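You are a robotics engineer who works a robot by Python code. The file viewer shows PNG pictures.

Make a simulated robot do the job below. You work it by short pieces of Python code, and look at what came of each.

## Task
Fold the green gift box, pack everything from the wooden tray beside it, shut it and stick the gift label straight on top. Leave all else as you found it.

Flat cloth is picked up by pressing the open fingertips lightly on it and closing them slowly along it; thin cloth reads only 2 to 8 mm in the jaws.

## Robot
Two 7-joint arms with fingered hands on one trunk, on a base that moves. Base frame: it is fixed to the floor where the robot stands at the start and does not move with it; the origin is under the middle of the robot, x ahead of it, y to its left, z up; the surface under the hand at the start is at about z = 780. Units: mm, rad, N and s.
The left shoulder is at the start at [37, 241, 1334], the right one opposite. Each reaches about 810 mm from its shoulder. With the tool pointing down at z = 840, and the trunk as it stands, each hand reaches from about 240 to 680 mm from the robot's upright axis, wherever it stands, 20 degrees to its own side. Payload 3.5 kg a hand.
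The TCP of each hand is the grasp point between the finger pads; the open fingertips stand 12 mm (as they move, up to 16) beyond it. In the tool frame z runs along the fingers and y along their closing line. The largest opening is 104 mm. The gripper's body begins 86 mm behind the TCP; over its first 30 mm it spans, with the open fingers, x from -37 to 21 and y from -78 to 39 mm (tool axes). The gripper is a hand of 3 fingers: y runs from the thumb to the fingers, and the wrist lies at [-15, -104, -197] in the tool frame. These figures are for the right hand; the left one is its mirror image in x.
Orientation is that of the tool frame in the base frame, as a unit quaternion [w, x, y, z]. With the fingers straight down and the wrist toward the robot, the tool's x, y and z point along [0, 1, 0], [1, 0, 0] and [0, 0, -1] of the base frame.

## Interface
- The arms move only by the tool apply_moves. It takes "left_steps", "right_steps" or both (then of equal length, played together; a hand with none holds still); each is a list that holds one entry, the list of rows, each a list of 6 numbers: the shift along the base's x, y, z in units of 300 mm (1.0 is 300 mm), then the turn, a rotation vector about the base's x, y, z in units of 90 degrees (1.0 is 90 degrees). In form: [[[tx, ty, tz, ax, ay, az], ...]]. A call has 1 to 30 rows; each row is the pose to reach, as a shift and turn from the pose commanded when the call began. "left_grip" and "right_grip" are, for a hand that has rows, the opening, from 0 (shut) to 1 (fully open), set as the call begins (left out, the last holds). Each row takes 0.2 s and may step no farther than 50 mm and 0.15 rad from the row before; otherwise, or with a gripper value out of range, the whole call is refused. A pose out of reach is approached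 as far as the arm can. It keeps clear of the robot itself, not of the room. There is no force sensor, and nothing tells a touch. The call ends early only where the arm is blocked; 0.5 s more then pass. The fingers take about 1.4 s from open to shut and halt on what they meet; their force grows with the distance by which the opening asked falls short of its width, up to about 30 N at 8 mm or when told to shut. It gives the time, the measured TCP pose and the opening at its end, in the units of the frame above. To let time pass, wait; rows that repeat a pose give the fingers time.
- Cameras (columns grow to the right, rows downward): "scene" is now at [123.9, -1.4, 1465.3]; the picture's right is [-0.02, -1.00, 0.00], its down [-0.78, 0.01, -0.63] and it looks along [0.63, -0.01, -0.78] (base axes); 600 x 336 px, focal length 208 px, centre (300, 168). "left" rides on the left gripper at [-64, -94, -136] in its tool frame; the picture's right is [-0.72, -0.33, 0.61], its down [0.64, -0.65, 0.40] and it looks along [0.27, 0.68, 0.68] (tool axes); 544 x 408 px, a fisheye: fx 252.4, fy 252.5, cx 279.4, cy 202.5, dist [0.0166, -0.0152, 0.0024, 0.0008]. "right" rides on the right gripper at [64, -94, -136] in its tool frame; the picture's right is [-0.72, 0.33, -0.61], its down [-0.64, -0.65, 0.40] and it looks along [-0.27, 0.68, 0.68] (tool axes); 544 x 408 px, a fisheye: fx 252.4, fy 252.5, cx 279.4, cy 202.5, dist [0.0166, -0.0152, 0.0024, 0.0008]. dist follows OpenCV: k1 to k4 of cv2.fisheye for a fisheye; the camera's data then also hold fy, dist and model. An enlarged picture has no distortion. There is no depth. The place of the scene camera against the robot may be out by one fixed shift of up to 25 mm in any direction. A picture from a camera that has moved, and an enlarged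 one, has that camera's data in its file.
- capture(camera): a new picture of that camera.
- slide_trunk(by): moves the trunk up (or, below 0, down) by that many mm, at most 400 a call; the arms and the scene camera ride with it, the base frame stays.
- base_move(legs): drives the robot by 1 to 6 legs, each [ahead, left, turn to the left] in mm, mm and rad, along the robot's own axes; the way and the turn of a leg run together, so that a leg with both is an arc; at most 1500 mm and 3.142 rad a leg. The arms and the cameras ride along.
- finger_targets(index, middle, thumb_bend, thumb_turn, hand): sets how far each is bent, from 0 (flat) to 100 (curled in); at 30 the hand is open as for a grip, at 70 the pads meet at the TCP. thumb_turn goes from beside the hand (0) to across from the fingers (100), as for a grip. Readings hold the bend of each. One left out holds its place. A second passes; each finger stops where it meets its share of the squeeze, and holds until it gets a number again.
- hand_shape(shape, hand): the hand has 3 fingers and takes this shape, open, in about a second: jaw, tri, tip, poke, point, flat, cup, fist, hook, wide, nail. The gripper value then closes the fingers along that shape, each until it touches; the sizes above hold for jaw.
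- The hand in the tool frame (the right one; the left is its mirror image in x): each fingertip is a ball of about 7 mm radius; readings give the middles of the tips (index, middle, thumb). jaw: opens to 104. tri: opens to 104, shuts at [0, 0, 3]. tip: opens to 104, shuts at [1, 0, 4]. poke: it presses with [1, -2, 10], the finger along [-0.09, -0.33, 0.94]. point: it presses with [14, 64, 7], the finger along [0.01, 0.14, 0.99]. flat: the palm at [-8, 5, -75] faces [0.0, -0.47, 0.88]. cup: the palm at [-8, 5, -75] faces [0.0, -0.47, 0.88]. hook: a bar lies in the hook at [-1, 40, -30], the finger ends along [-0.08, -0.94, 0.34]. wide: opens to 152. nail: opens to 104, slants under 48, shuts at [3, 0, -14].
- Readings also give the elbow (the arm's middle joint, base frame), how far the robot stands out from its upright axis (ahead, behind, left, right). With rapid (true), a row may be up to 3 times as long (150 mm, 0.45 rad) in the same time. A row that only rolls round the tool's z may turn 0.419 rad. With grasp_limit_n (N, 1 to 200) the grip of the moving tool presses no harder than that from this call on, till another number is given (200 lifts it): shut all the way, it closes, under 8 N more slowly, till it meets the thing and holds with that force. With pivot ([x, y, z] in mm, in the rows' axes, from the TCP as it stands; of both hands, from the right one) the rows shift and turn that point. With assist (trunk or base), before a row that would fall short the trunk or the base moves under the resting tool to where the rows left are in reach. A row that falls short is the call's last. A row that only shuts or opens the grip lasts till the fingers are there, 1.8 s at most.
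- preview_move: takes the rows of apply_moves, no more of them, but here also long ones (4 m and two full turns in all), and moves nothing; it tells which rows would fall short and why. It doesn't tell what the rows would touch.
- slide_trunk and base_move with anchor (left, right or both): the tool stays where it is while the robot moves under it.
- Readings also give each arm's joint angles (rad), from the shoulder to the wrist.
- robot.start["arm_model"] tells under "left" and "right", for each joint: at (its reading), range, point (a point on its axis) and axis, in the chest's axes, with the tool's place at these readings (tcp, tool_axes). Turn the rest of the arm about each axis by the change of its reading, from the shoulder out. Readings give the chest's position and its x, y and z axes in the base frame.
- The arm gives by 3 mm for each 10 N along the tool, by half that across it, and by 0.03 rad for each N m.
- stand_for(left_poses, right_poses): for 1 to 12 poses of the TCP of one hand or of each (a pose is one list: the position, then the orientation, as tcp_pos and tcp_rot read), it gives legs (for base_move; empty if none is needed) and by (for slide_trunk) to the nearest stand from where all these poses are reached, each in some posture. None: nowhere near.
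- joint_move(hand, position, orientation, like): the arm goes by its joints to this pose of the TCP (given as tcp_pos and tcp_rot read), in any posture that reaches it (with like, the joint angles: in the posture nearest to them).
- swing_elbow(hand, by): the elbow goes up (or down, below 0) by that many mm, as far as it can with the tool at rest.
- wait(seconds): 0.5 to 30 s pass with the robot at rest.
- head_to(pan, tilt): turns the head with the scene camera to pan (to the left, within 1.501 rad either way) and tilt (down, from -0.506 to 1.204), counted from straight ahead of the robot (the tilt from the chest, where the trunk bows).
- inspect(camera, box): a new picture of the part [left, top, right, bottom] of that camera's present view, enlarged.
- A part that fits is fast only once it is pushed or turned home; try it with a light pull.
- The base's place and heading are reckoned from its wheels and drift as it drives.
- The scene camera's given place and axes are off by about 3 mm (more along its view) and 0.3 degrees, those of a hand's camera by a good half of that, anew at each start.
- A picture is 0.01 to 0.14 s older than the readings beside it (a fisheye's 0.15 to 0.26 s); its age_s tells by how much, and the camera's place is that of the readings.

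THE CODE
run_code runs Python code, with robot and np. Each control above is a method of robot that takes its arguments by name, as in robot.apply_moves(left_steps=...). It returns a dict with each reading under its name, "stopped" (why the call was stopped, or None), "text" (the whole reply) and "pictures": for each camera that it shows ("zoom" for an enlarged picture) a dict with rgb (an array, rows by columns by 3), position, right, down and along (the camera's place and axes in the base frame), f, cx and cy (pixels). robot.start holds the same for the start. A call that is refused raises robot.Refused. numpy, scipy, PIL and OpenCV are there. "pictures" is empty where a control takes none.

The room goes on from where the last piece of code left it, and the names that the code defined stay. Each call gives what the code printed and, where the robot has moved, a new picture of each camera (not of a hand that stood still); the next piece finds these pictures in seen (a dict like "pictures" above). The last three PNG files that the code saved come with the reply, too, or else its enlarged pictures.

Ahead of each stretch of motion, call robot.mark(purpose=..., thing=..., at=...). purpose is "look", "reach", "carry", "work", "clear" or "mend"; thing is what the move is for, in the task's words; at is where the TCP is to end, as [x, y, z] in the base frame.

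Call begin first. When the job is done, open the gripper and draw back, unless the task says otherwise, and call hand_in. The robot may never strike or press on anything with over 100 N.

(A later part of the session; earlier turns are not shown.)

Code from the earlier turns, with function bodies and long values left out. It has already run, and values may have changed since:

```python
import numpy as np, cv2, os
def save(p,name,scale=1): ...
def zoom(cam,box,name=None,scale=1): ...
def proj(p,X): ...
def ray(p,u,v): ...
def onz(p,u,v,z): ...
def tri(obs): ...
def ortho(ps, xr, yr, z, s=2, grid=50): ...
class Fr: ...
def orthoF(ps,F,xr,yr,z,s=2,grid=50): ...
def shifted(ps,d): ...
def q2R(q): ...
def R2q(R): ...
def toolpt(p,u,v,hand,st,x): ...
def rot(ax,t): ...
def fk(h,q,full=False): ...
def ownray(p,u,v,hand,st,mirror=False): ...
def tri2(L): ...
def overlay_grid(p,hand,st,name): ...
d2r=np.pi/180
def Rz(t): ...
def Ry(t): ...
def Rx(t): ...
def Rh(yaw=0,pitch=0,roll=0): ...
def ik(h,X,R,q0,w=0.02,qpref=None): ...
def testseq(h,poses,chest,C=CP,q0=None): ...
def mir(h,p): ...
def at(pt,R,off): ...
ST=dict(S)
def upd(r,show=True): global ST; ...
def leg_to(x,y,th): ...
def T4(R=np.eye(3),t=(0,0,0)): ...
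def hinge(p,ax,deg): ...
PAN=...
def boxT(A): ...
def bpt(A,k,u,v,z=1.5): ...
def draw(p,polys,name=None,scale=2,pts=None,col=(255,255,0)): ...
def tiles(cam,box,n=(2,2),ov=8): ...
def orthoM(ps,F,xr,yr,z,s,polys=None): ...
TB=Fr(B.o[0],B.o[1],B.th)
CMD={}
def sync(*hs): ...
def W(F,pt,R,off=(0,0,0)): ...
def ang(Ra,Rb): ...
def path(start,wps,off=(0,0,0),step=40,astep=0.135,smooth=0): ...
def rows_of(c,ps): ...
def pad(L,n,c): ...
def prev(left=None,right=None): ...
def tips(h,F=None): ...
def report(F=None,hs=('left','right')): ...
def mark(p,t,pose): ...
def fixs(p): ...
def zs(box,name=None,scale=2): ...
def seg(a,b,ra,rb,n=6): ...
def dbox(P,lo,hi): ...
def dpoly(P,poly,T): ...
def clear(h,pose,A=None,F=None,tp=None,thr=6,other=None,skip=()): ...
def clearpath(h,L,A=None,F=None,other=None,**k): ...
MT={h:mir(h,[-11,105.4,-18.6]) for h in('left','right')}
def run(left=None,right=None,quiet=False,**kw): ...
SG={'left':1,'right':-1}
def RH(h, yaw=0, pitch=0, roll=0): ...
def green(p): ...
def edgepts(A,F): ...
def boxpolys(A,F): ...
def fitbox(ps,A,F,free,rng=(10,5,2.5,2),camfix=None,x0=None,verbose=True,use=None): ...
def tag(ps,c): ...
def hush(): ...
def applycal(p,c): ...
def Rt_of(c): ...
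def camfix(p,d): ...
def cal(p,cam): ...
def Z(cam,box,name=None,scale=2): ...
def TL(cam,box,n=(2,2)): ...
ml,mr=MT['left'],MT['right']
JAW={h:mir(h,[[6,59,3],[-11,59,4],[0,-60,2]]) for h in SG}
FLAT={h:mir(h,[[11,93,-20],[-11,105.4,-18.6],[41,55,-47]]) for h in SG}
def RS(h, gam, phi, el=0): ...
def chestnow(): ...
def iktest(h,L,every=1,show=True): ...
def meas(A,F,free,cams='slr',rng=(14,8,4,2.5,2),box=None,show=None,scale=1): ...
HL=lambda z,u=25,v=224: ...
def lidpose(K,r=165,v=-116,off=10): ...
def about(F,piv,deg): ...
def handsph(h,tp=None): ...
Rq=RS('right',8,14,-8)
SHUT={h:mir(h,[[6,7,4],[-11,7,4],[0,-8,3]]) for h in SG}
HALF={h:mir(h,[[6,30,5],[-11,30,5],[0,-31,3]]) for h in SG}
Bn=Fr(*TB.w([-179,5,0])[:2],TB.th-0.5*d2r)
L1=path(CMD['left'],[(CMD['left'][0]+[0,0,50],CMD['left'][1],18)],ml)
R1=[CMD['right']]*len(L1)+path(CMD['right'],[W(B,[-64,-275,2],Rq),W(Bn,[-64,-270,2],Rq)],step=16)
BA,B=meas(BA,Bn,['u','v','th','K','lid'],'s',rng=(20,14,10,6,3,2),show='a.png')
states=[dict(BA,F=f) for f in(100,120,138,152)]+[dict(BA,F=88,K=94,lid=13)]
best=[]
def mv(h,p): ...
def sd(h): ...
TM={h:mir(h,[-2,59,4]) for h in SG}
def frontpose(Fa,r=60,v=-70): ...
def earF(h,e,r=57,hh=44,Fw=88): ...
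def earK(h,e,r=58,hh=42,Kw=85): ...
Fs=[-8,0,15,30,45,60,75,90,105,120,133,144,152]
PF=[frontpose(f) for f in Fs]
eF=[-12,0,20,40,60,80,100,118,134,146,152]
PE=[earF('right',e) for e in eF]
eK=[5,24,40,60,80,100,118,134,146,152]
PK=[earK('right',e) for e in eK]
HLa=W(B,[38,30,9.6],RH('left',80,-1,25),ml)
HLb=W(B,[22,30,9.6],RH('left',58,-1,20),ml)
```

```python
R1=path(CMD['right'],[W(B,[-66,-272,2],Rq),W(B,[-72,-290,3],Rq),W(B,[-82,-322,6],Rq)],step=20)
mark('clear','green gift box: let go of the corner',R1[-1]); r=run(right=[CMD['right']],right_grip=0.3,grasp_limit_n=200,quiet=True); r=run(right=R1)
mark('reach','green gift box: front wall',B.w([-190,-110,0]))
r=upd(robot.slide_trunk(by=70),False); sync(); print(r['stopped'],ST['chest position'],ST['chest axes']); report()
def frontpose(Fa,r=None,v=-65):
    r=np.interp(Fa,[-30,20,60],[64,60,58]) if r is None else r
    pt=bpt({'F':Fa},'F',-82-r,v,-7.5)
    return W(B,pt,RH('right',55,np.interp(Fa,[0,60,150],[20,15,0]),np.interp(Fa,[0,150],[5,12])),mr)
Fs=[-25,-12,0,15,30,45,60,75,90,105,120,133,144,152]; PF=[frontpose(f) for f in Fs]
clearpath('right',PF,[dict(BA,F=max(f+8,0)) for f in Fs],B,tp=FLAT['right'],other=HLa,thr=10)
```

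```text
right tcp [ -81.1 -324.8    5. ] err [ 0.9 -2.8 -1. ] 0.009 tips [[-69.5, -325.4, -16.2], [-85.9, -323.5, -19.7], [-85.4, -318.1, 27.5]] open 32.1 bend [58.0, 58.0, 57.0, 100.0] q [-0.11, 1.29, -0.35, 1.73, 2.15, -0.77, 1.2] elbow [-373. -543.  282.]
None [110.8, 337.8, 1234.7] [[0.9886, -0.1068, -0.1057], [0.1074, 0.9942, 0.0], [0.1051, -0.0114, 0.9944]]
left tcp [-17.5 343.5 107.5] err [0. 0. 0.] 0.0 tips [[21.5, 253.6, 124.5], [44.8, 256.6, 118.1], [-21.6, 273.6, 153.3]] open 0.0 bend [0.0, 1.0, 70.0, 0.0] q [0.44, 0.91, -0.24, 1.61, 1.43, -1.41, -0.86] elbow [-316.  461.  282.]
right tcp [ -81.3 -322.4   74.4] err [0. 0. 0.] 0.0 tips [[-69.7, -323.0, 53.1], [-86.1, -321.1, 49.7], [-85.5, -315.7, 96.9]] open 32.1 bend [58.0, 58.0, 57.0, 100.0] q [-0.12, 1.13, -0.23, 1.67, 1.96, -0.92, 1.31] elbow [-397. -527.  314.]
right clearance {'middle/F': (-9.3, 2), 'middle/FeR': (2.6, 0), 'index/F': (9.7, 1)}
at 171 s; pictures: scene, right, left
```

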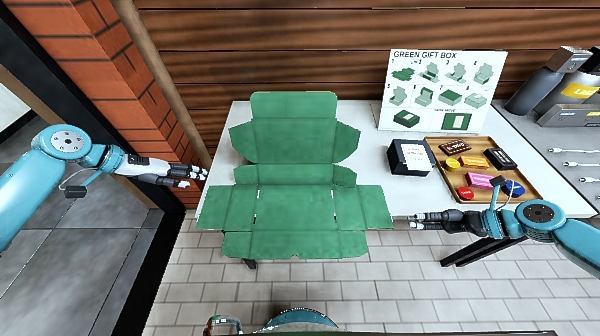

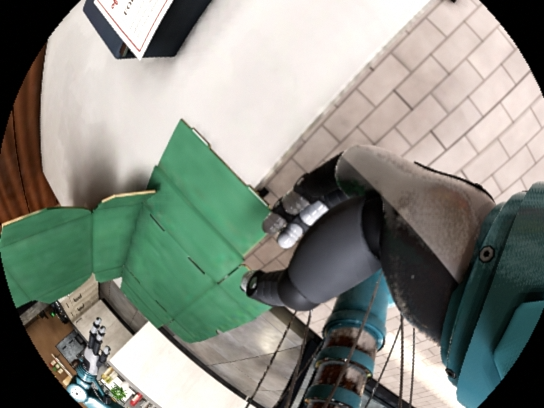

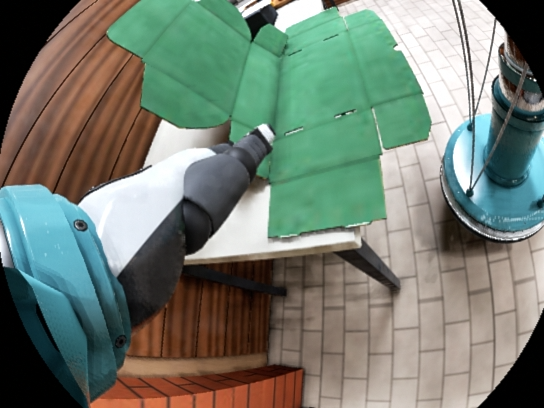

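```python
import re,ast
def cmdcheck():
    t=robot.preview_move(left_steps=[[[0]*6]],right_steps=[[[0]*6]])['text']; out={}
    for h in SG:
        m=re.search(h+r' fingertips at the last pose.*?: (\[\[.*?\]\])',t); P=np.array(ast.literal_eval(m.group(1)))
        mine=CMD[h][0]+np.array(ST[h+'_fingertips'])@CMD[h][1].T; out[h]=(P-mine).mean(0); print(h,'cmd-mine',(P-mine).round(1).tolist())
    return out
cmdcheck()
BA,B=meas(dict(BA,K=55),B,['u','v','th','K','lid','KeR'],'sl',rng=(25,14,10,6,3,2),show='a.png'); print(ST['time'])
```

```text
left cmd-mine [[-1.3, -0.3, 0.5], [-1.7, -1.6, 0.9], [-1.7, -1.1, -0.3]]
right cmd-mine [[-0.6, 0.1, 0.9], [-0.5, 0.2, 0.3], [-1.7, -0.1, 1.1]]
fit n 361 med 0.51 delta {'u': -0.32, 'v': 1.04, 'th': -0.16, 'K': 15.82, 'lid': -3.55, 'KeR': -4.36} | pose in TB [-179.2    4.5] -0.84 {'K': 70.8, 'lid': 6.9, 'KeR': 19.4, 'WR': 12.0, 'F': 1.0, 'SR': 0.0, 'BR': 0.0, 'IR': 0.0} {'lid': 8, 'tuck': 63, 'WL': 44, 'KeL': 20, 'SL': 2, 'IL': 35, 'F': 41, 'FeL': 17, 'WR': 35, 'KeR': 28, 'FeR': 19, 'IR': 46, 'SR': 1, 'base': 2}
170.9
at 171 s; pictures: scene, a.png
```

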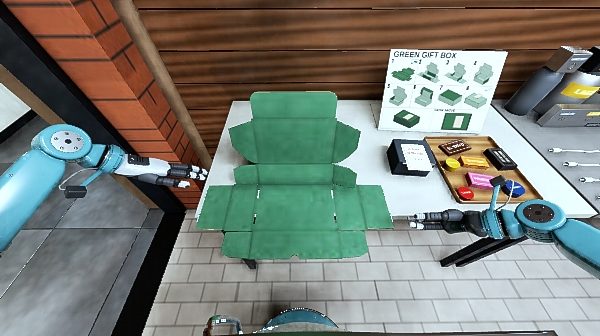

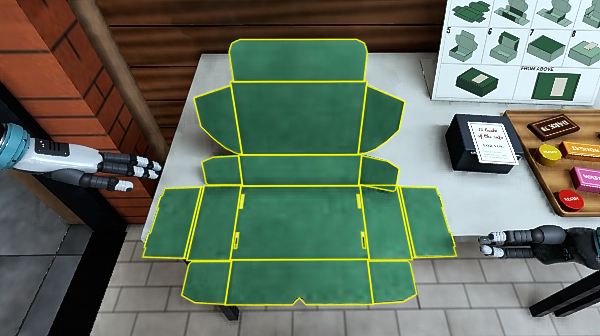

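```python
def hold(h,u,v,yaw,pit,roll,z): return W(B,[u,SG[h]*v,z],RH(h,yaw,pit,roll),MT[h])
L1=path(CMD['left'],[hold('left',36,120,78,-2,20,75),hold('left',37,38,80,-3,25,28),hold('left',37,32,80,-3,25,13)+(15,),hold('left',37,32,80,-3,25,-7)+(6,)],ml)
Rv=RH('right',55,20,5)
R1=path(CMD['right'],[W(B,[-95,-290,50],RS('right',10,85,-14),mr),W(B,[-178,-95,12],Rv,mr)],mr)
L1=[CMD['left']]*max(0,len(R1)-len(L1))+L1
clearpath('left',L1[:-4],BA,B,thr=12,other=R1); clearpath('right',R1,BA,B,thr=12); print(clear('right',R1[-1],BA,B,tp=FLAT['right'],thr=15))
R2=path(R1[-1],[W(B,[-176,-85,-22],Rv,mr)]+PF,mr,step=24); clearpath('right',R2[:3],BA,B,tp=FLAT['right'],thr=15)
r=prev(left=L1,right=R1); r=prev(right=R1[::3]+R2)
```

```text
left clearance {'middle/table': (7.2, 17), 'middle/base': (5.6, 17), 'wrist/WL': (11.0, 17)}
right clearance {}
{'middle/F': 11.8}
right clearance {'middle/F': (6.2, 2), 'middle/FeR': (12.2, 2)}
22 rows; every row is in reach
left fingertips at the last pose, as now bent (base frame): [[549.0, 341.0, 788.0], [567.0, 333.0, 775.0], [530.0, 378.0, 824.0]]
right fingertips at the last pose, as now bent (base frame): [[279.0, 193.0, 745.0], [292.0, 182.0, 744.0], [254.0, 156.0, 730.0]]
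25 rows; every row is in reach
right fingertips at the last pose, as now bent (base frame): [[415.0, 197.0, 799.0], [428.0, 186.0, 796.0], [389.0, 158.0, 799.0]]
at 171 s; pictures: scene
```

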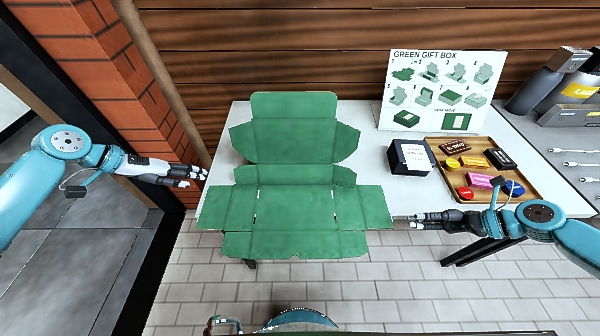

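```python
R1=path(CMD['right'],[W(B,[-95,-290,50],RS('right',10,85,-14),mr),W(B,[-182,-88,-18],Rv,mr)],mr)
c=clearpath('right',R1,BA,B,thr=12); print(clear('right',R1[-1],BA,B,tp=FLAT['right'],thr=15))
mark('reach','green gift box: front wall',R1[-1]); r=run(left=L1,right=R1)
r=upd(robot.hand_shape(shape='flat',hand='right'),False)
Fs=[-22,-10,3,17,31,45,60,75,90]; R2=path(CMD['right'],[frontpose(f) for f in Fs],mr,step=30)
mark('work','green gift box: front wall',R2[-1]); r=run(right=R2)
BA,B=meas(dict(BA,F=92),B,['u','v','th','F','K','tilt'],'sl',rng=(20,14,10,6,3,2),show='a.png'); report()
```

```text
right clearance {}
{}
left tcp [ -0.4 130.7  -8.6] err [-1.4 -2.5  5.1] 0.036 tips [[15.7, 35.7, 16.2], [34.3, 25.1, 8.8], [-8.1, 72.3, 50.8]] open 0.0 bend [0.0, 0.0, 70.0, 0.0] q [0.84, 0.26, -0.63, 0.77, 1.33, -1.5, -1.15] elbow [-186.  284.  247.]
right tcp [-245.9 -158.5  -70.6] err [-0.2 -1.5 -0. ] 0.009 tips [[-238.4, -136.0, -65.7], [-224.5, -145.6, -67.4], [-258.6, -175.5, -81.5]] open 32.1 bend [58.0, 58.0, 57.0, 100.0] q [-0.58, 0.27, -0.03, 1.88, 1.34, -0.82, -1.5] elbow [-558. -339.  209.]
right tcp [-164.1 -137.7   25.9] err [-4.1  2.1  1.3] 0.012 tips [[-120.6, -59.3, 68.2], [-95.5, -60.6, 63.4], [-164.9, -81.0, 87.6]] open 95.9 bend [0.0, 0.0, 70.0, 0.0] q [-0.26, 0.29, -0.1, 2.16, 0.89, -1.23, -0.73] elbow [-472. -341.  170.]
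fit n 278 med 0.92 delta {'u': 5.66, 'v': -14.69, 'th': 4.67, 'F': 5.78, 'K': -11.85, 'tilt': 3.76} | pose in TB [-173.8  -10.2] 3.83 {'K': 59.0, 'lid': 6.9, 'KeR': 19.4, 'WR': 12.0, 'F': 97.8, 'SR': 0.0, 'BR': 0.0, 'IR': 0.0} {'tuck': 39, 'WL': 2, 'K': 23, 'SL': 24, 'base': 40, 'F': 43, 'FeL': 18, 'IL': 1, 'WR': 14, 'KeR': 10, 'SR': 14, 'FeR': 21, 'IR': 11, 'lid': 17, 'KeL': 1}
left tcp [ 11.  142.2  -2.2] err [ 3.6 -5.6 11.5] 0.087 tips [[21.7, 46.9, 28.7], [45.5, 34.5, 19.5], [-1.8, 87.1, 59.4]] open 0.0 bend [0.0, 0.0, 70.0, 0.0] q [0.83, 0.27, -0.6, 0.79, 1.36, -1.49, -1.16] elbow [-168.  322.  249.]
right tcp [-179.2 -108.8   25.9] err [-3.9  2.4  1.3] 0.012 tips [[-129.4, -34.1, 68.2], [-104.6, -37.5, 63.4], [-175.4, -52.2, 87.6]] open 95.9 bend [0.0, 0.0, 70.0, 0.0] q [-0.26, 0.29, -0.1, 2.16, 0.89, -1.23, -0.73] elbow [-503. -286.  170.]
at 179 s; pictures: scene, right, left, a.png
```

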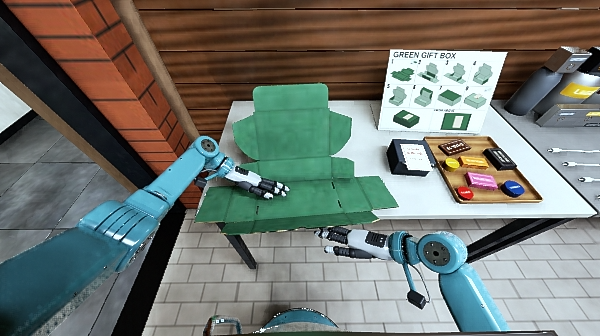

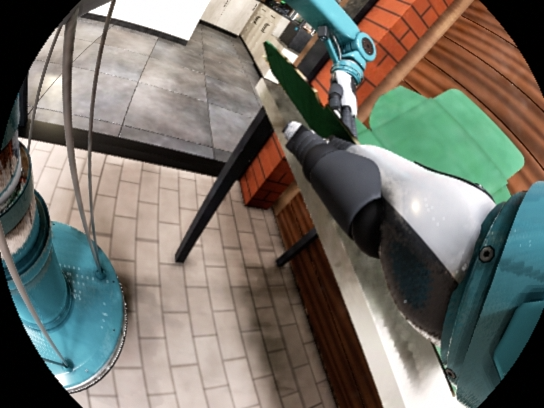

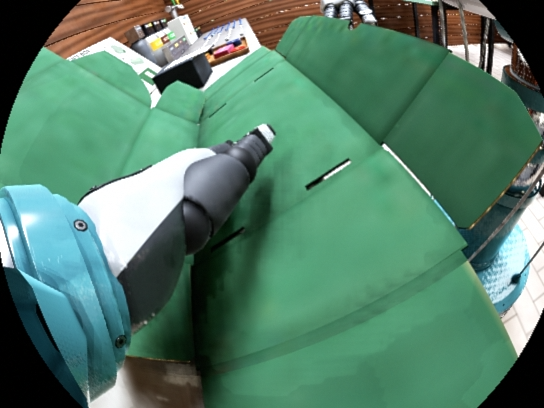

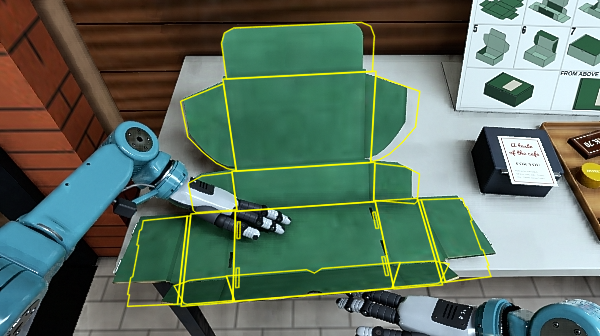

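```python
Bp=Fr(*TB.w([-172,-5,0])[:2],TB.th+3*d2r)
A0=dict(BA,F=55,K=72,lid=7,piv=82,M=hinge([82,0,0],[0,-1,0],-13))
BA2,B_=meas(A0,Bp,['u','v','th','F','K','tilt','roll','z'],'sl',rng=(25,20,14,10,6,3,2),show='a.png',scale=2)
print([bpt(BA2,'base',u,v,0).round(1) for u,v in((-82,128),(-82,-128),(82,128),(82,-128))],bpt(BA2,'F',-161,-60,0).round(1)); report(B_)
```

```text
fit n 435 med 0.78 delta {'u': 6.96, 'v': -2.26, 'th': 0.97, 'F': -33.59, 'K': 6.58, 'tilt': -4.64, 'roll': 0.17, 'z': 2.24} | pose in TB [-164.9   -6.9] 3.97 {'K': 78.6, 'lid': 7.0, 'KeR': 19.4, 'WR': 12.0, 'F': 21.4, 'SR': 0.0, 'BR': 0.0, 'IR': 0.0} {'lid': 10, 'tuck': 41, 'WL': 30, 'K': 9, 'KeL': 23, 'IL': 59, 'F': 100, 'FeL': 19, 'SL': 5, 'WR': 14, 'KeR': 27, 'SR': 2, 'IR': 57, 'FeR': 39}
[array([-74.3, 127.9,  52.3]), array([ -74.3, -128.1,   51.5]), array([ 82. , 128. ,   2.6]), array([  82. , -128. ,    1.8])] [-136.1  -60.2  101.7]
left tcp [  2.3 139.4  -2.2] err [ 3.6 -5.6 11.5] 0.087 tips [[12.8, 44.1, 28.7], [36.5, 31.7, 19.5], [-10.7, 84.3, 59.4]] open 0.0 bend [0.0, 0.0, 70.0, 0.0] q [0.83, 0.27, -0.6, 0.79, 1.36, -1.49, -1.16] elbow [-177.  319.  249.]
right tcp [-188.6 -111.    25.9] err [-3.9  2.4  1.3] 0.012 tips [[-138.6, -36.5, 68.2], [-113.7, -40.0, 63.4], [-184.6, -54.5, 87.6]] open 95.9 bend [0.0, 0.0, 70.0, 0.0] q [-0.26, 0.29, -0.1, 2.16, 0.89, -1.23, -0.73] elbow [-512. -288.  170.]
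at 179 s; pictures: a.png
```

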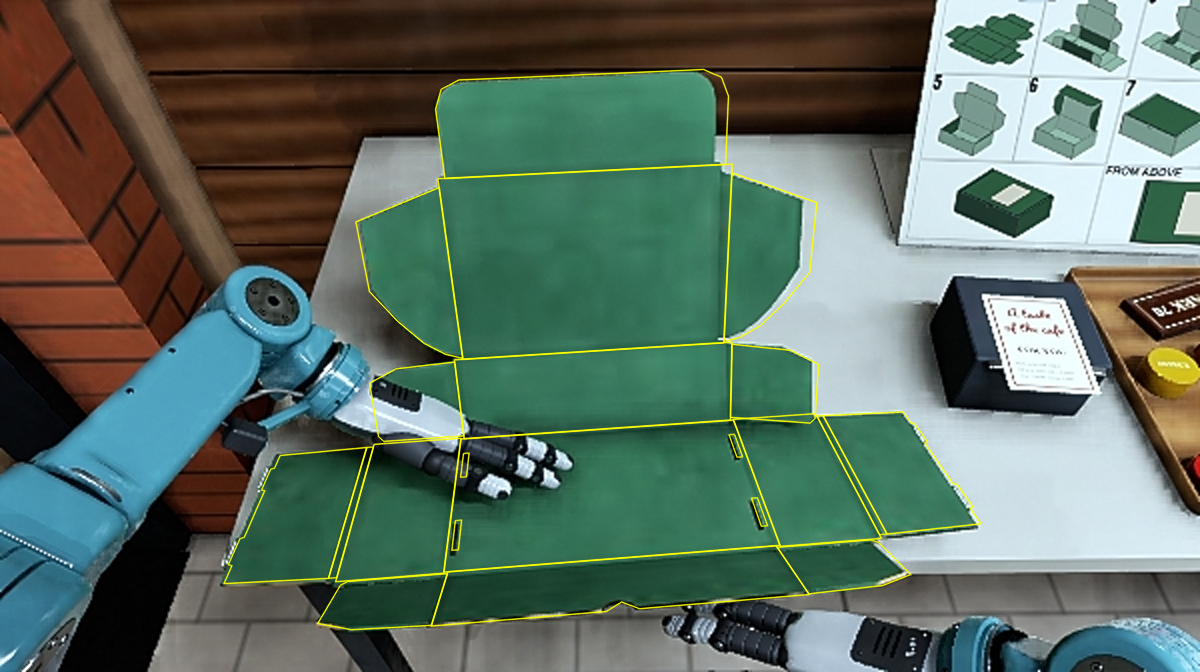

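```python
B=B_; BA={k:v for k,v in BA2.items() if k in PAN}
L1=path(CMD['left'],[(CMD['left'][0]+[0,0,-16],CMD['left'][1],3.3)],ml)
R1=path(CMD['right'],[frontpose(82,56,-42)+(3.5,)],mr)
print(len(L1),len(R1))
mark('work','green gift box: front wall',R1[-1]); r=run(left=L1,right=R1); print(ST['left_fingertips'])
A0=dict(BA,F=75,K=70,lid=7,piv=82,M=hinge([82,0,0],[0,-1,0],-2))
BA2,B_=meas(A0,B,['u','v','th','F','K','tilt'],'sl',rng=(25,20,14,10,6,3,2),show='a.png'); report(B_)
```

```text
5 4
left tcp [  3.6 136.6 -14.9] err [ 4.9 -8.4 14.8] 0.111 tips [[12.7, 43.3, 17.7], [31.7, 32.5, 7.6], [-9.7, 83.0, 47.9]] open 95.9 bend [1.0, 0.0, 70.0, 0.0] q [0.85, 0.24, -0.6, 0.67, 1.37, -1.46, -1.25] elbow [-172.  307.  250.]
right tcp [-171.7 -116.4   18.5] err [-4.5 -0.3  0. ] 0.015 tips [[-128.6, -38.4, 62.0], [-107.6, -43.2, 50.4], [-173.2, -60.2, 80.7]] open 95.9 bend [0.0, 4.0, 70.0, 0.0] q [-0.17, 0.32, -0.12, 2.07, 0.98, -1.25, -0.81] elbow [-489. -298.  168.]
[[-11.9, 95.3, -24.8], [8.6, 107.6, -22.0], [-41.3, 55.2, -47.4]]
fit n 651 med 0.71 delta {'u': -1.29, 'v': 3.4, 'th': 0.06, 'F': 2.79, 'K': 2.21, 'tilt': 2.02} | pose in TB [-166.5   -3.6] 4.03 {'K': 72.2, 'lid': 7.0, 'KeR': 19.4, 'WR': 12.0, 'F': 77.8, 'SR': 0.0, 'BR': 0.0, 'IR': 0.0} {'lid': 9, 'tuck': 65, 'WL': 33, 'K': 7, 'KeL': 4, 'SL': 30, 'IL': 55, 'base': 34, 'F': 126, 'FeL': 41, 'WR': 77, 'KeR': 24, 'IR': 85, 'FeR': 47, 'SR': 14}
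left tcp [  5.1 133.2 -14.9] err [ 4.9 -8.4 14.8] 0.111 tips [[14.0, 39.9, 17.7], [33.0, 29.0, 7.6], [-8.3, 79.6, 47.9]] open 95.9 bend [1.0, 0.0, 70.0, 0.0] q [0.85, 0.24, -0.6, 0.67, 1.37, -1.46, -1.25] elbow [-170.  304.  250.]
right tcp [-170.5 -119.6   18.5] err [-4.5 -0.3  0. ] 0.015 tips [[-127.3, -41.6, 62.0], [-106.3, -46.5, 50.4], [-171.9, -63.5, 80.7]] open 95.9 bend [0.0, 4.0, 70.0, 0.0] q [-0.17, 0.32, -0.12, 2.07, 0.98, -1.25, -0.81] elbow [-488. -300.  168.]
at 181 s; pictures: scene, right, left, a.png
```

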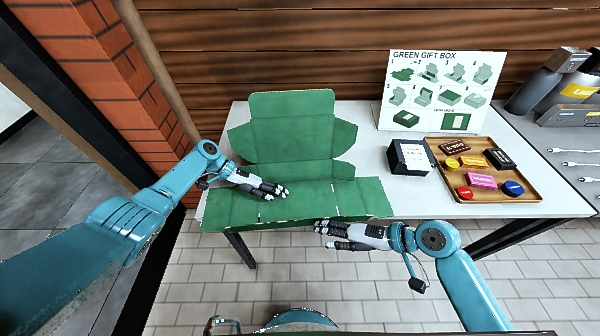

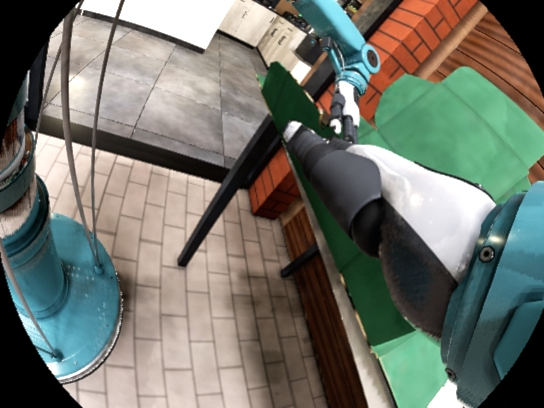

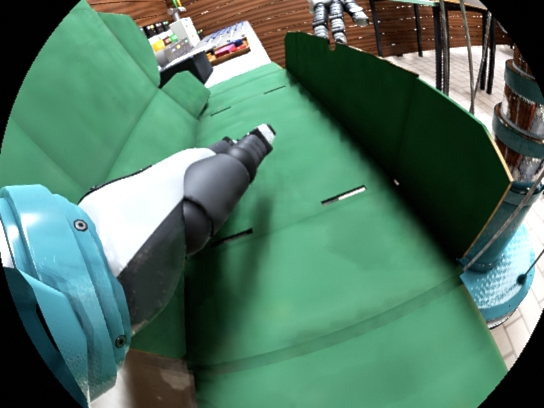

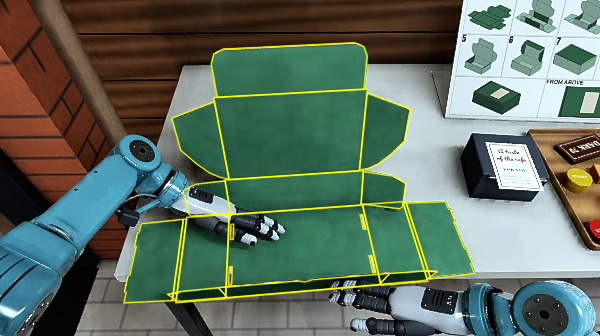

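```python
B=B_; BA={k:v for k,v in BA2.items() if k in PAN}
def turn_about(pose,off,Rw,shift=(0,0,0)):
    p,R=pose; a_=p+R@off; R2=Rw@R; return (a_+np.array(shift)-R2@off,R2)
fd=B.R@Rz(-78)@np.array([1,0,0.])
Lp=turn_about(CMD['left'],ml,rot(fd,-7*d2r),(0,0,5))
print('thumb shift',((Lp[0]+Lp[1]@FLAT['left'][2])-(CMD['left'][0]+CMD['left'][1]@FLAT['left'][2]))@B.R)
L1=path(CMD['left'],[Lp+(2,)],ml)
Fs=[92,104,116,127,137,145,151,151]; R2=path(CMD['right'],[frontpose(f,61,-44) for f in Fs],mr,step=30)
clearpath('right',R2,other=Lp,thr=10)
mark('work','green gift box: front wall',R2[-1]); r=run(left=L1,right=R2)
BA,B=meas(dict(BA,F=146,FeL=-12,FeR=-12),B,['u','v','th','F','FeL','FeR','tilt'],'sl',rng=(20,14,10,6,3,2),show='a.png'); report()
```

```text
thumb shift [6.20710731 1.31936139 8.17728799]
right clearance {}
NOTE ['left hand out of reach, approached as far as the arm can: row 8 (row 8: the arm is stretched; short by 3.0 mm and 0.017 rad)']
left tcp [  3.2 133.1 -10.9] err [ 3.7 -8.3 13.1] 0.103 tips [[13.9, 38.6, 21.0], [33.5, 29.2, 6.8], [-4.7, 80.1, 53.3]] open 95.9 bend [1.0, 0.0, 70.0, 0.0] q [1.06, 0.09, -0.56, 0.17, 1.34, -1.51, -1.46] elbow [-134.  258.  297.]
right tcp [-106.4 -119.6   28.6] err [-1.   2.4  5.9] 0.042 tips [[-58.8, -38.0, 58.8], [-33.5, -37.6, 53.5], [-100.6, -57.8, 84.9]] open 95.9 bend [0.0, 0.0, 70.0, 0.0] q [0.16, 0.29, -0.22, 1.88, 0.88, -1.43, -0.63] elbow [-393. -298.  166.]
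fit n 716 med 0.98 delta {'u': 1.05, 'v': -0.71, 'th': 0.27, 'F': -4.89, 'FeL': 4.1, 'FeR': 3.05, 'tilt': 0.55} | pose in TB [-165.4   -4.2] 4.3 {'K': 72.2, 'lid': 7.0, 'KeR': 19.4, 'WR': 12.0, 'F': 141.1, 'SR': 0.0, 'BR': 0.0, 'IR': 0.0, 'FeL': -7.9, 'FeR': -9.0} {'lid': 9, 'tuck': 65, 'WL': 30, 'K': 4, 'KeL': 13, 'SL': 33, 'IL': 69, 'base': 115, 'F': 117, 'FeL': 40, 'WR': 75, 'KeR': 25, 'SR': 28, 'IR': 43, 'FeR': 50}
left tcp [  2.7 133.8 -10.9] err [ 3.7 -8.4 13.1] 0.103 tips [[13.0, 39.3, 21.0], [32.6, 29.7, 6.8], [-5.3, 80.8, 53.3]] open 95.9 bend [1.0, 0.0, 70.0, 0.0] q [1.06, 0.09, -0.56, 0.17, 1.34, -1.51, -1.46] elbow [-134.  260.  297.]
right tcp [-108.  -118.4   28.6] err [-1.   2.4  5.9] 0.042 tips [[-60.1, -37.0, 58.8], [-34.7, -36.7, 53.5], [-101.9, -56.6, 84.9]] open 95.9 bend [0.0, 0.0, 70.0, 0.0] q [0.16, 0.29, -0.22, 1.88, 0.88, -1.43, -0.63] elbow [-396. -296.  166.]
at 183 s; pictures: scene, right, left, a.png
```

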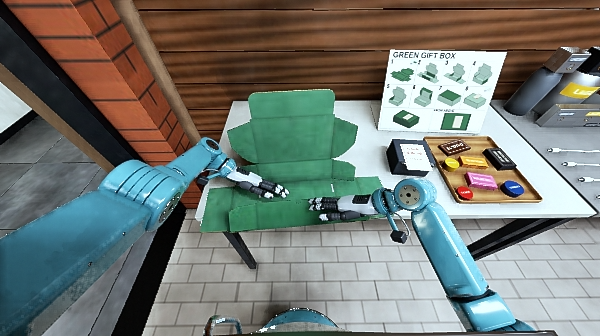

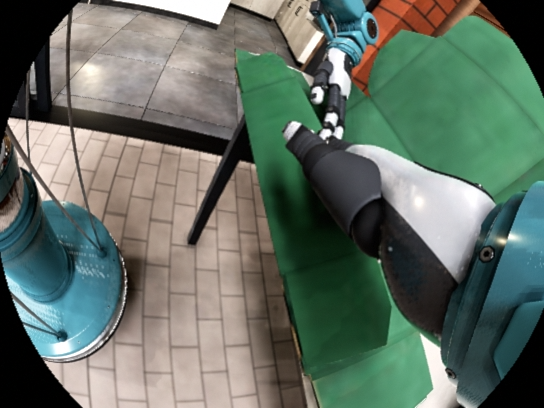

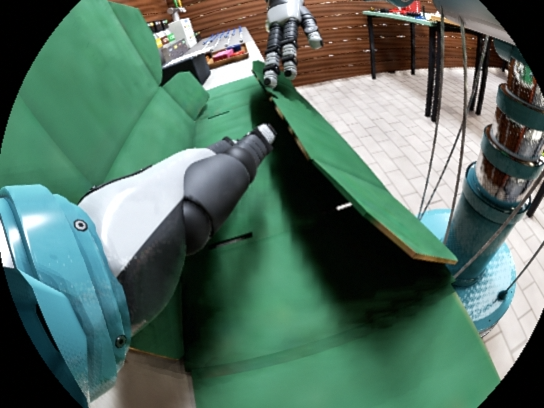

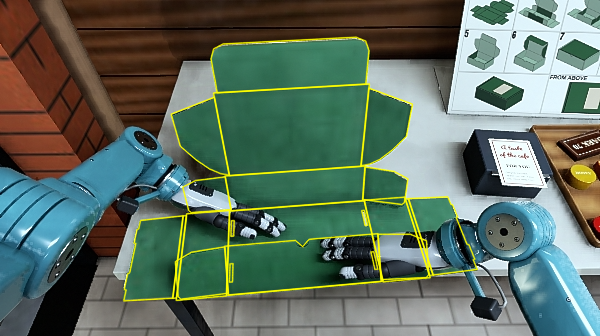

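```python
R2=path(CMD['right'],[frontpose(158,61,-40),frontpose(158,61,-40)],mr,step=30)
mark('work','green gift box: front wall',R2[-1]); r=run(right=R2)
A2,B_=meas(dict(BA,F=146),B,['F','FeL','FeR'],'l',rng=(10,6,3,2))
R3=path(CMD['right'],[frontpose(f,60,v) for f,v in((145,-42),(128,-44),(110,-48),(92,-58),(72,-85))],mr,step=35)
mark('clear','green gift box: front wall',R3[-1]); r=run(right=R3)
BA,B=meas(dict(BA,F=87,FeL=0,FeR=0),B,['u','v','th','F','FeL','FeR','K'],'sl',rng=(20,14,10,6,3,2),show='a.png'); report(); d=cmdcheck()
```

```text
right tcp [-102.7 -116.7   23. ] err [-1.5  1.2  6.6] 0.068 tips [[-56.0, -35.6, 55.6], [-32.1, -35.6, 51.2], [-98.2, -55.9, 80.5]] open 95.9 bend [0.0, 0.0, 70.0, 0.0] q [0.16, 0.28, -0.22, 1.84, 0.9, -1.4, -0.68] elbow [-395. -293.  164.]
fit n 342 med 0.67 delta {'F': -2.77, 'FeL': -8.72, 'FeR': 1.8} | pose in TB [-165.4   -4.2] 4.3 {'K': 72.2, 'lid': 7.0, 'KeR': 19.4, 'WR': 12.0, 'F': 143.2, 'SR': 0.0, 'BR': 0.0, 'IR': 0.0, 'FeL': -16.6, 'FeR': -7.2} {'lid': 5, 'tuck': 9, 'WR': 39, 'base': 63, 'F': 82, 'FeL': 33, 'SL': 13, 'IL': 31, 'FeR': 35, 'KeR': 1, 'SR': 10, 'IR': 20, 'KeL': 1}
right tcp [-177.  -159.2   15.5] err [-0.3 -1.  -0.1] 0.008 tips [[-134.6, -83.2, 62.9], [-110.0, -85.7, 56.2], [-180.0, -105.2, 79.4]] open 95.9 bend [0.0, 0.0, 70.0, 0.0] q [-0.22, 0.37, 0.0, 2.03, 1.13, -1.23, -0.95] elbow [-504. -315.  179.]
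fit n 621 med 0.75 delta {'u': -2.14, 'v': 1.32, 'th': -0.2, 'F': -11.16, 'FeL': -0.83, 'FeR': -0.38, 'K': -0.14} | pose in TB [-167.6   -3.1] 4.09 {'K': 72.1, 'lid': 7.0, 'KeR': 19.4, 'WR': 12.0, 'F': 75.8, 'SR': 0.0, 'BR': 0.0, 'IR': 0.0, 'FeL': -0.8, 'FeR': -0.4} {'lid': 11, 'tuck': 64, 'WL': 30, 'K': 4, 'KeL': 4, 'SL': 24, 'IL': 62, 'base': 42, 'F': 109, 'FeL': 45, 'WR': 77, 'KeR': 25, 'IR': 70, 'FeR': 42, 'SR': 12}
left tcp [  6.  133.2 -11.6] err [ 5.3 -7.7 12.4] 0.099 tips [[16.9, 38.6, 20.0], [35.1, 30.5, 6.2], [-1.6, 80.0, 52.5]] open 95.9 bend [1.0, 0.0, 70.0, 0.0] q [1.09, 0.08, -0.56, 0.1, 1.34, -1.5, -1.49] elbow [-127.  251.  305.]
right tcp [-174.3 -161.2   15.5] err [-0.3 -1.  -0.1] 0.008 tips [[-132.1, -85.0, 62.9], [-107.6, -87.4, 56.2], [-177.4, -107.1, 79.4]] open 95.9 bend [0.0, 0.0, 70.0, 0.0] q [-0.22, 0.37, 0.0, 2.03, 1.13, -1.23, -0.95] elbow [-500. -318.  179.]
left cmd-mine [[-5.2, 1.3, 1.8], [-5.3, 0.1, 1.1], [-5.6, -0.0, 0.0]]
right cmd-mine [[-0.4, 0.5, 1.7], [0.1, -0.2, 2.5], [-0.5, -1.0, 0.7]]
at 186 s; pictures: scene, right, a.png
```

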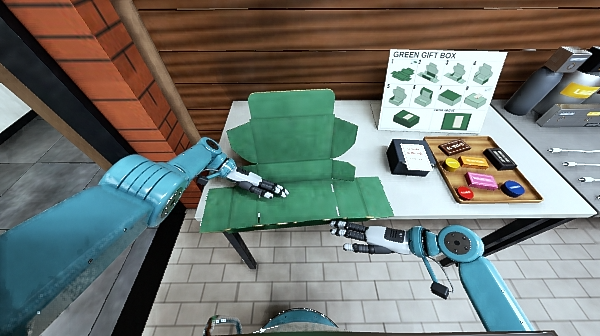

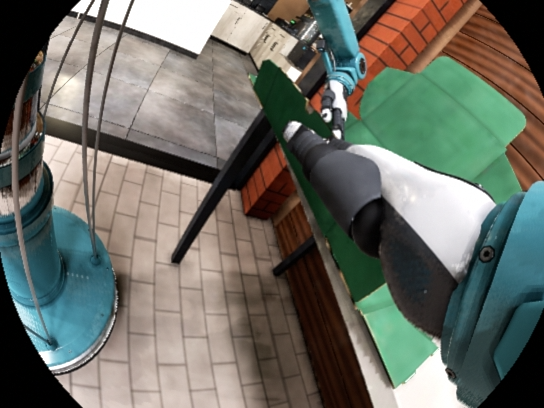

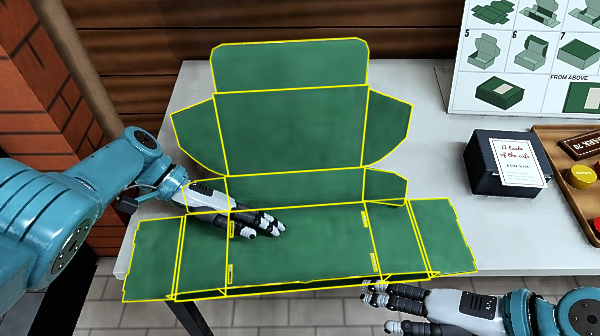

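```python
CMD['left']=(CMD['left'][0]+d['left'],CMD['left'][1]); CMD['right']=(CMD['right'][0]+d['right']*0.7,CMD['right'][1])
def earF(h,e,r=56,hh=30):
    Fw=np.interp(e,[0,60,100,150],[84,81,75,69])
    pt=bpt({'F':Fw,'Fe'+sd(h):e},'Fe'+sd(h),-82-hh,SG[h]*(125+r),-7.5)
    return W(B,pt,RH(h,np.interp(e,[0,60,150],[48,62,92]),np.interp(e,[0,150],[6,-4]),np.interp(e,[0,60,120],[5,15,28])),MT[h]),Fw
eF=[-18,0,20,40,60,80,100,118,132,143,150]; PE=[earF('right',e) for e in eF]
Lb=hold('left',31,35,58,-3,15,-8); L1=path(CMD['left'],[Lb],ml,astep=0.08)
Lact=hold('left',34,31,58,0,15,9.6)
for (pz,Fw),e in zip(PE,eF): print(e,B.l(pz[0]+pz[1]@mr).round(),clear('right',pz,dict(BA,F=Fw,FeR=max(e,0)),B,thr=6,other=Lact))
print(clear('left',Lact,dict(BA,F=92,K=94,lid=13),B,thr=15,skip=('base',)))
R1=path(CMD['right'],[W(B,[-114,-150,40],RH('right',50,10,5),mr)]+[p for p,_ in PE],mr,step=30)
clearpath('right',R1[:4],BA,B,thr=6)
r=prev(left=L1,right=R1)
```

```text
-18 [-111. -176.   28.] {}
0 [ -94. -181.   30.] {'middle/FeR': 0.5}
20 [ -75. -181.   32.] {'middle/FeR': 0.5}
40 [ -57. -174.   35.] {'middle/FeR': 0.4}
60 [ -43. -161.   38.] {'middle/FeR': 0.3}
80 [ -36. -143.   42.] {'index/FeR': 6.0, 'middle/FeR': 0.3}
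100 [ -35. -124.   45.] {'index/FeR': 2.5, 'middle/FeR': 0.3}
118 [ -40. -106.   46.] {'index/FeR': 0.5, 'middle/FeR': 0.4}
132 [-47. -94.  45.] {'index/FeR': -1.1, 'middle/FeR': 0.4}
143 [-54. -86.  43.] {'index/FeR': -2.3, 'middle/FeR': 0.5}
150 [-59. -81.  42.] {'index/FeR': -3.0, 'middle/FeR': 0.5}
{'index/table': 14.0, 'middle/table': 4.5}
right clearance {'middle/F': (5.6, 0)}
16 rows; every row is in reach
left fingertips at the last pose, as now bent (base frame): [[550.0, 329.0, 785.0], [572.0, 331.0, 774.0], [510.0, 350.0, 815.0]]
right fingertips at the last pose, as now bent (base frame): [[459.0, 210.0, 840.0], [477.0, 219.0, 823.0], [445.0, 172.0, 875.0]]
at 186 s; pictures: scene
```

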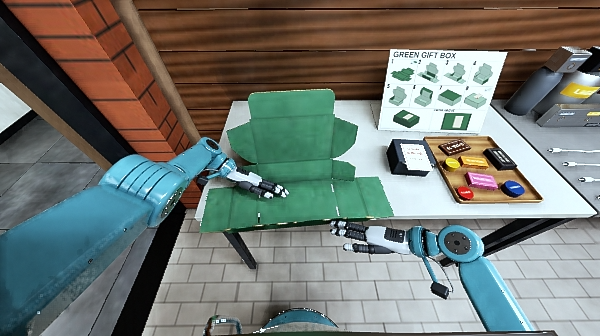

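```python
Ra=path(CMD['right'],[W(B,[-116,-150,40],RH('right',50,10,5),mr),PE[0][0]],mr,step=22)
mark('reach','green gift box: front right ear',Ra[-1]); r=run(left=L1,right=Ra)
BA,B=meas(BA,B,['u','v','th','F','K'],'sl',rng=(10,6,3,2))
PE=[earF('right',e) for e in eF]
Rb=path(CMD['right'],[p for p,_ in PE[1:6]],mr,step=22)
mark('work','green gift box: front right ear',Rb[-1]); r=run(right=Rb)
BA,B=meas(dict(BA,FeR=78,F=78),B,['u','v','th','F','FeR'],'sl',rng=(20,14,10,6,3,2),show='a.png'); report()
```

```text
left tcp [-33.5 112.3  -6.8] err [ 4.8 -4.5 10.8] 0.075 tips [[11.8, 27.2, 21.0], [32.5, 32.8, 7.4], [-30.0, 50.6, 49.6]] open 95.9 bend [1.0, 3.0, 70.0, 0.0] q [0.41, 0.46, -0.57, 1.58, 1.04, -1.1, -0.47] elbow [-278.  378.  196.]
right tcp [-191.6 -242.2    1.7] err [-2.7  1.5  1.7] 0.009 tips [[-138.1, -166.8, 37.5], [-113.4, -173.3, 32.1], [-185.1, -180.3, 57.9]] open 95.9 bend [0.0, 0.0, 70.0, 0.0] q [-0.34, 0.46, 0.15, 2.04, 1.12, -1.18, -0.94] elbow [-528. -343.  197.]
fit n 555 med 0.8 delta {'u': -0.92, 'v': 2.16, 'th': 0.03, 'F': 0.49, 'K': 0.22} | pose in TB [-168.7   -1. ] 4.13 {'K': 72.3, 'lid': 7.0, 'KeR': 19.4, 'WR': 12.0, 'F': 76.3, 'SR': 0.0, 'BR': 0.0, 'IR': 0.0, 'FeL': -0.8, 'FeR': -0.4} {'lid': 11, 'tuck': 66, 'WL': 32, 'KeL': 23, 'base': 51, 'F': 62, 'FeL': 29, 'SL': 24, 'IL': 32, 'WR': 72, 'KeR': 37, 'IR': 76, 'FeR': 21, 'SR': 14, 'K': 5}
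right tcp [ -92.3 -236.9   29.4] err [-2.8 -1.5  2.7] 0.004 tips [[-61.3, -147.0, 57.7], [-39.7, -146.0, 41.6], [-93.4, -176.7, 87.7]] open 95.9 bend [0.0, 0.0, 70.0, 0.0] q [0.4, 0.5, -0.21, 1.47, 1.27, -1.64, -0.97] elbow [-336. -363.  207.]
fit n 566 med 0.92 delta {'u': 0.49, 'v': -0.81, 'th': 0.21, 'F': 1.56, 'FeR': 1.06} | pose in TB [-168.1   -1.7] 4.34 {'K': 72.3, 'lid': 7.0, 'KeR': 19.4, 'WR': 12.0, 'F': 79.6, 'SR': 0.0, 'BR': 0.0, 'IR': 0.0, 'FeL': -0.8, 'FeR': 79.1} {'lid': 9, 'tuck': 70, 'WL': 30, 'KeL': 28, 'base': 93, 'F': 51, 'FeL': 17, 'SL': 29, 'IL': 34, 'WR': 66, 'KeR': 37, 'SR': 25, 'IR': 39, 'FeR': 34, 'K': 4}
left tcp [-34.5 112.5  -9.9] err [ 2.8 -3.   7.7] 0.062 tips [[10.6, 26.9, 16.5], [32.9, 30.3, 5.7], [-30.8, 50.2, 45.7]] open 95.9 bend [1.0, 1.0, 70.0, 0.0] q [0.41, 0.46, -0.57, 1.58, 1.03, -1.1, -0.46] elbow [-279.  375.  195.]
right tcp [ -93.6 -235.7   29.4] err [-2.8 -1.5  2.7] 0.004 tips [[-62.3, -146.0, 57.7], [-40.7, -145.0, 41.6], [-94.5, -175.6, 87.7]] open 95.9 bend [0.0, 0.0, 70.0, 0.0] q [0.4, 0.5, -0.21, 1.47, 1.27, -1.64, -0.97] elbow [-338. -361.  207.]
at 190 s; pictures: scene, right, left, a.png
```

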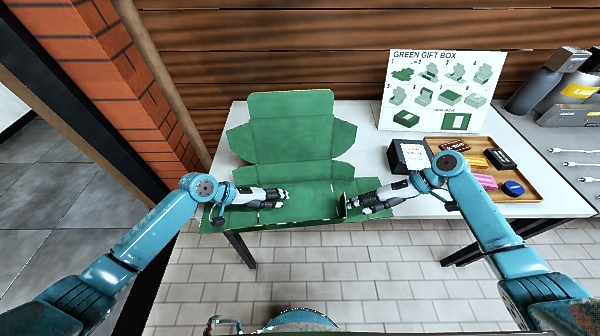

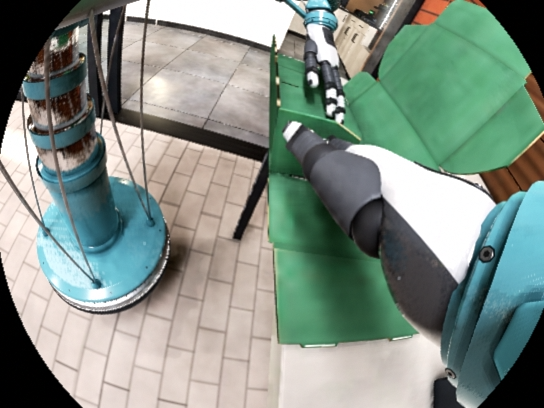

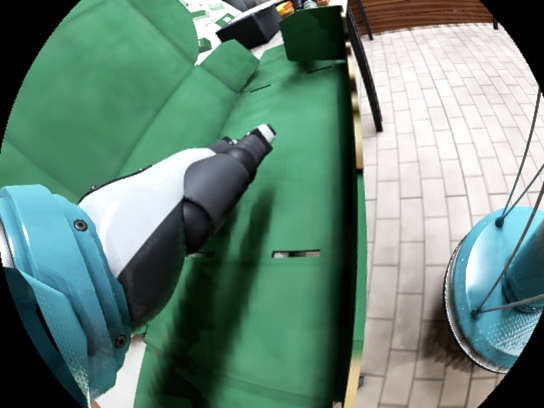

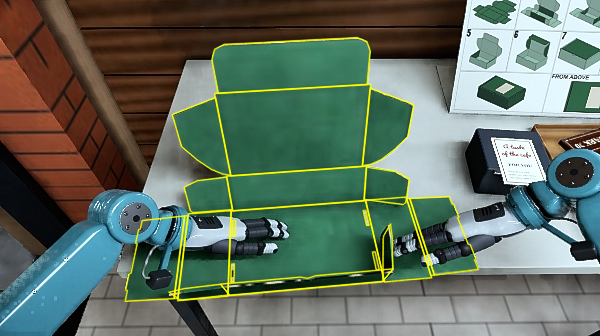

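```python
eF2=[100,118,132,143,151,151]; Rb=path(CMD['right'],[earF('right',e)[0] for e in eF2],mr,step=22)
mark('work','green gift box: front right ear',Rb[-1]); r=run(right=Rb)
A2,B_=meas(dict(BA,FeR=145,F=70),B,['F','FeR'],'sl',rng=(14,10,6,3,2))
Rc=path(CMD['right'],[earF('right',135)[0],W(B,[-28,-125,48],RH('right',80,0,26),mr),W(B,[-12,-178,55],RH('right',78,3,24),mr)],mr,step=35)
mark('clear','green gift box: front right ear',Rc[-1]); r=run(right=Rc)
BA,B=meas(dict(BA,FeR=80,F=74),B,['u','v','th','F','FeR','K','KeR'],'slr',rng=(20,14,10,6,3,2),show='a.png'); report()
```

```text
right tcp [ -74.9 -187.3   37.4] err [ 0.  -0.5 -0.5] 0.006 tips [[-76.7, -88.5, 58.8], [-59.5, -80.4, 42.6], [-90.6, -127.6, 94.1]] open 0.0 bend [0.0, 0.0, 70.0, 0.0] q [0.77, 0.35, -0.57, 1.09, 1.28, -1.83, -1.13] elbow [-240. -321.  238.]
fit n 442 med 0.93 delta {'F': -5.34, 'FeR': 5.46} | pose in TB [-168.1   -1.7] 4.34 {'K': 72.3, 'lid': 7.0, 'KeR': 19.4, 'WR': 12.0, 'F': 64.7, 'SR': 0.0, 'BR': 0.0, 'IR': 0.0, 'FeL': -0.8, 'FeR': 150.5} {'lid': 12, 'tuck': 69, 'WL': 30, 'KeL': 27, 'FeL': 15, 'IL': 30, 'WR': 64, 'KeR': 38, 'SR': 13, 'FeR': 23, 'IR': 52, 'K': 4, 'base': 4, 'F': 52, 'SL': 9}
right tcp [ -52.5 -277.3   36.9] err [-1.5 -0.6 -0.1] 0.007 tips [[-33.7, -184.8, 70.2], [-13.2, -178.4, 56.3], [-59.2, -221.8, 99.3]] open 95.9 bend [0.0, 0.0, 70.0, 0.0] q [0.77, 0.5, -0.4, 0.9, 1.38, -1.76, -1.31] elbow [-256. -360.  254.]
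fit n 647 med 0.93 delta {'u': -0.81, 'v': -0.03, 'th': -0.08, 'F': -8.62, 'FeR': -1.47, 'K': -0.49, 'KeR': 3.75} | pose in TB [-168.9   -1.8] 4.26 {'K': 71.8, 'lid': 7.0, 'KeR': 23.2, 'WR': 12.0, 'F': 65.4, 'SR': 0.0, 'BR': 0.0, 'IR': 0.0, 'FeL': -0.8, 'FeR': 78.5} {'lid': 19, 'tuck': 91, 'WL': 66, 'KeL': 42, 'FeL': 22, 'IL': 61, 'WR': 73, 'KeR': 42, 'IR': 80, 'FeR': 43, 'SR': 18, 'K': 6, 'base': 5, 'F': 68, 'SL': 11}
left tcp [-33.8 112.9  -9.2] err [ 2.9 -2.6  8.4] 0.063 tips [[11.5, 27.4, 17.4], [34.3, 30.4, 6.9], [-30.0, 50.7, 46.5]] open 95.9 bend [1.0, 0.0, 70.0, 0.0] q [0.41, 0.46, -0.57, 1.58, 1.03, -1.1, -0.46] elbow [-276.  378.  194.]
right tcp [ -51.3 -277.3   36.9] err [-1.5 -0.6 -0.1] 0.007 tips [[-32.7, -184.8, 70.2], [-12.1, -178.4, 56.3], [-58.1, -221.8, 99.3]] open 95.9 bend [0.0, 0.0, 70.0, 0.0] q [0.77, 0.5, -0.4, 0.9, 1.38, -1.76, -1.31] elbow [-255. -360.  254.]
at 194 s; pictures: scene, right, a.png
```

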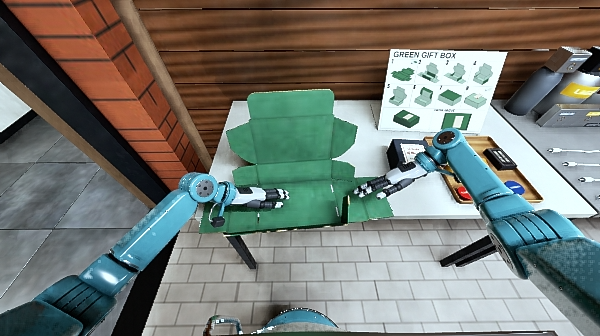

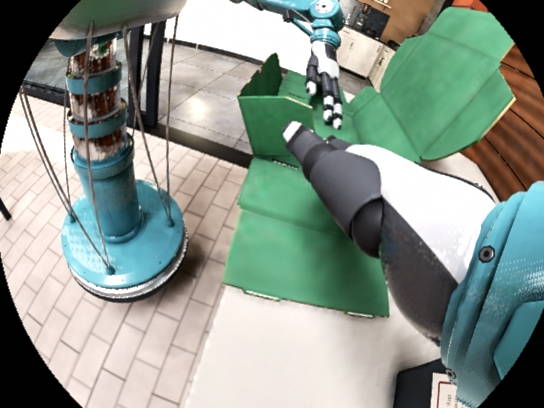

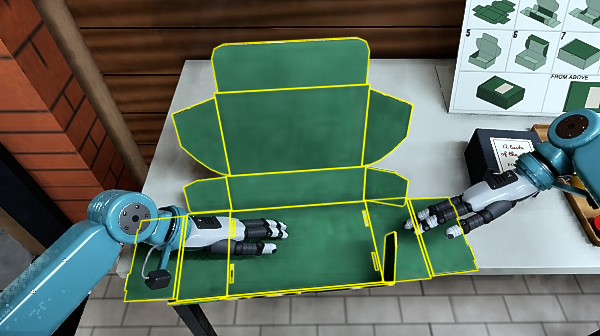

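```python
def touch(h,pose,A,panel,tp=None,parts=('index','middle'),gap=0.0,F=None):
    # slide the pose along the panel's outward normal till the fingers just touch it
    F=F or B; T=boxT(A)[panel]; n=F.R@(-T[:3,2]); sp=handsph(h,tp); p=pose[0]+n*30
    for _ in range(40):
        d=min((dpoly(F.l(p+sp[k][0]@pose[1].T),PAN[panel],T)-sp[k][1]).min() for k in parts)-0.5-gap
        if abs(d)<0.15: break
        p=p-n*min(d,6)
    return (p,pose[1])
def earK(h,e,r=55):
    Kw=np.interp(e,[0,24,60,100,150],[76,78,80,75,63]); hh=np.interp(e,[0,90,150],[30,26,22]); k='Ke'+sd(h); A={'K':Kw,k:e}
    pt=bpt(A,k,82+hh,SG[h]*(125+r),-7.5); off=MT[h]+(FLAT[h][0]-MT[h])*np.interp(e,[30,90],[1,0])
    pz=W(B,pt,RH(h,np.interp(e,[0,40,90,150],[74,74,76,68]),np.interp(e,[0,150],[0,-3]),np.interp(e,[0,40,100],[0,3,18])),off)
    return touch(h,pz,A,k,FLAT[h]),Kw
eK=[5,24,42,60,80,100,118,132,143,151]; PK=[earK('right',e) for e in eK]
for (pz,Kw),e in zip(PK,eK): print(e,B.l(pz[0]+pz[1]@mr).round(),clear('right',pz,dict(BA,K=Kw,KeR=max(e,23)),B,thr=10,other=Lact))
R1=path(CMD['right'],[W(B,[45,-222,62],RH('right',75,1,10),mr),W(B,[105,-200,42],RH('right',74,0,0),mr),PK[0][0]],mr,step=35)
clearpath('right',R1,BA,B,thr=8)
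R2=path(R1[-1],[p for p,_ in PK[1:]],mr,step=22)
r=prev(right=R1+R2)
```

```text
5 [ 129. -176.   25.] {'thumb/KeR': 4.8}
24 [ 101. -174.   30.] {'index/KeR': -0.9}
42 [  79. -169.   32.] {'index/KeR': -1.8}
60 [  58. -160.   33.] {'index/KeR': -2.1, 'middle/KeR': 7.4}
80 [  40. -142.   37.] {'index/KeR': -0.2, 'middle/KeR': 0.3}
100 [  35. -124.   40.] {'index/KeR': 7.8, 'middle/KeR': 0.0}
118 [  40. -107.   42.] {'middle/KeR': -0.2}
132 [ 48. -95.  41.] {'middle/KeR': -0.3}
143 [ 55. -86.  39.] {'middle/KeR': -0.3}
151 [ 61. -81.  37.] {'middle/KeR': -0.4}
right clearance {'index/KeR': (7.3, 4), 'thumb/KeR': (4.5, 6)}
20 rows; right hand would fall short: row 7 (row 7: the arm is stretched; short by 9.0 mm and 0.0 rad; another posture of the arm reaches the last pose; with assist the robot looks for a place from which the rows are in reach)
right fingertips at the last pose, as now bent (base frame): [[575.0, 216.0, 831.0], [597.0, 216.0, 818.0], [541.0, 188.0, 862.0]]
at 194 s; pictures: scene
```

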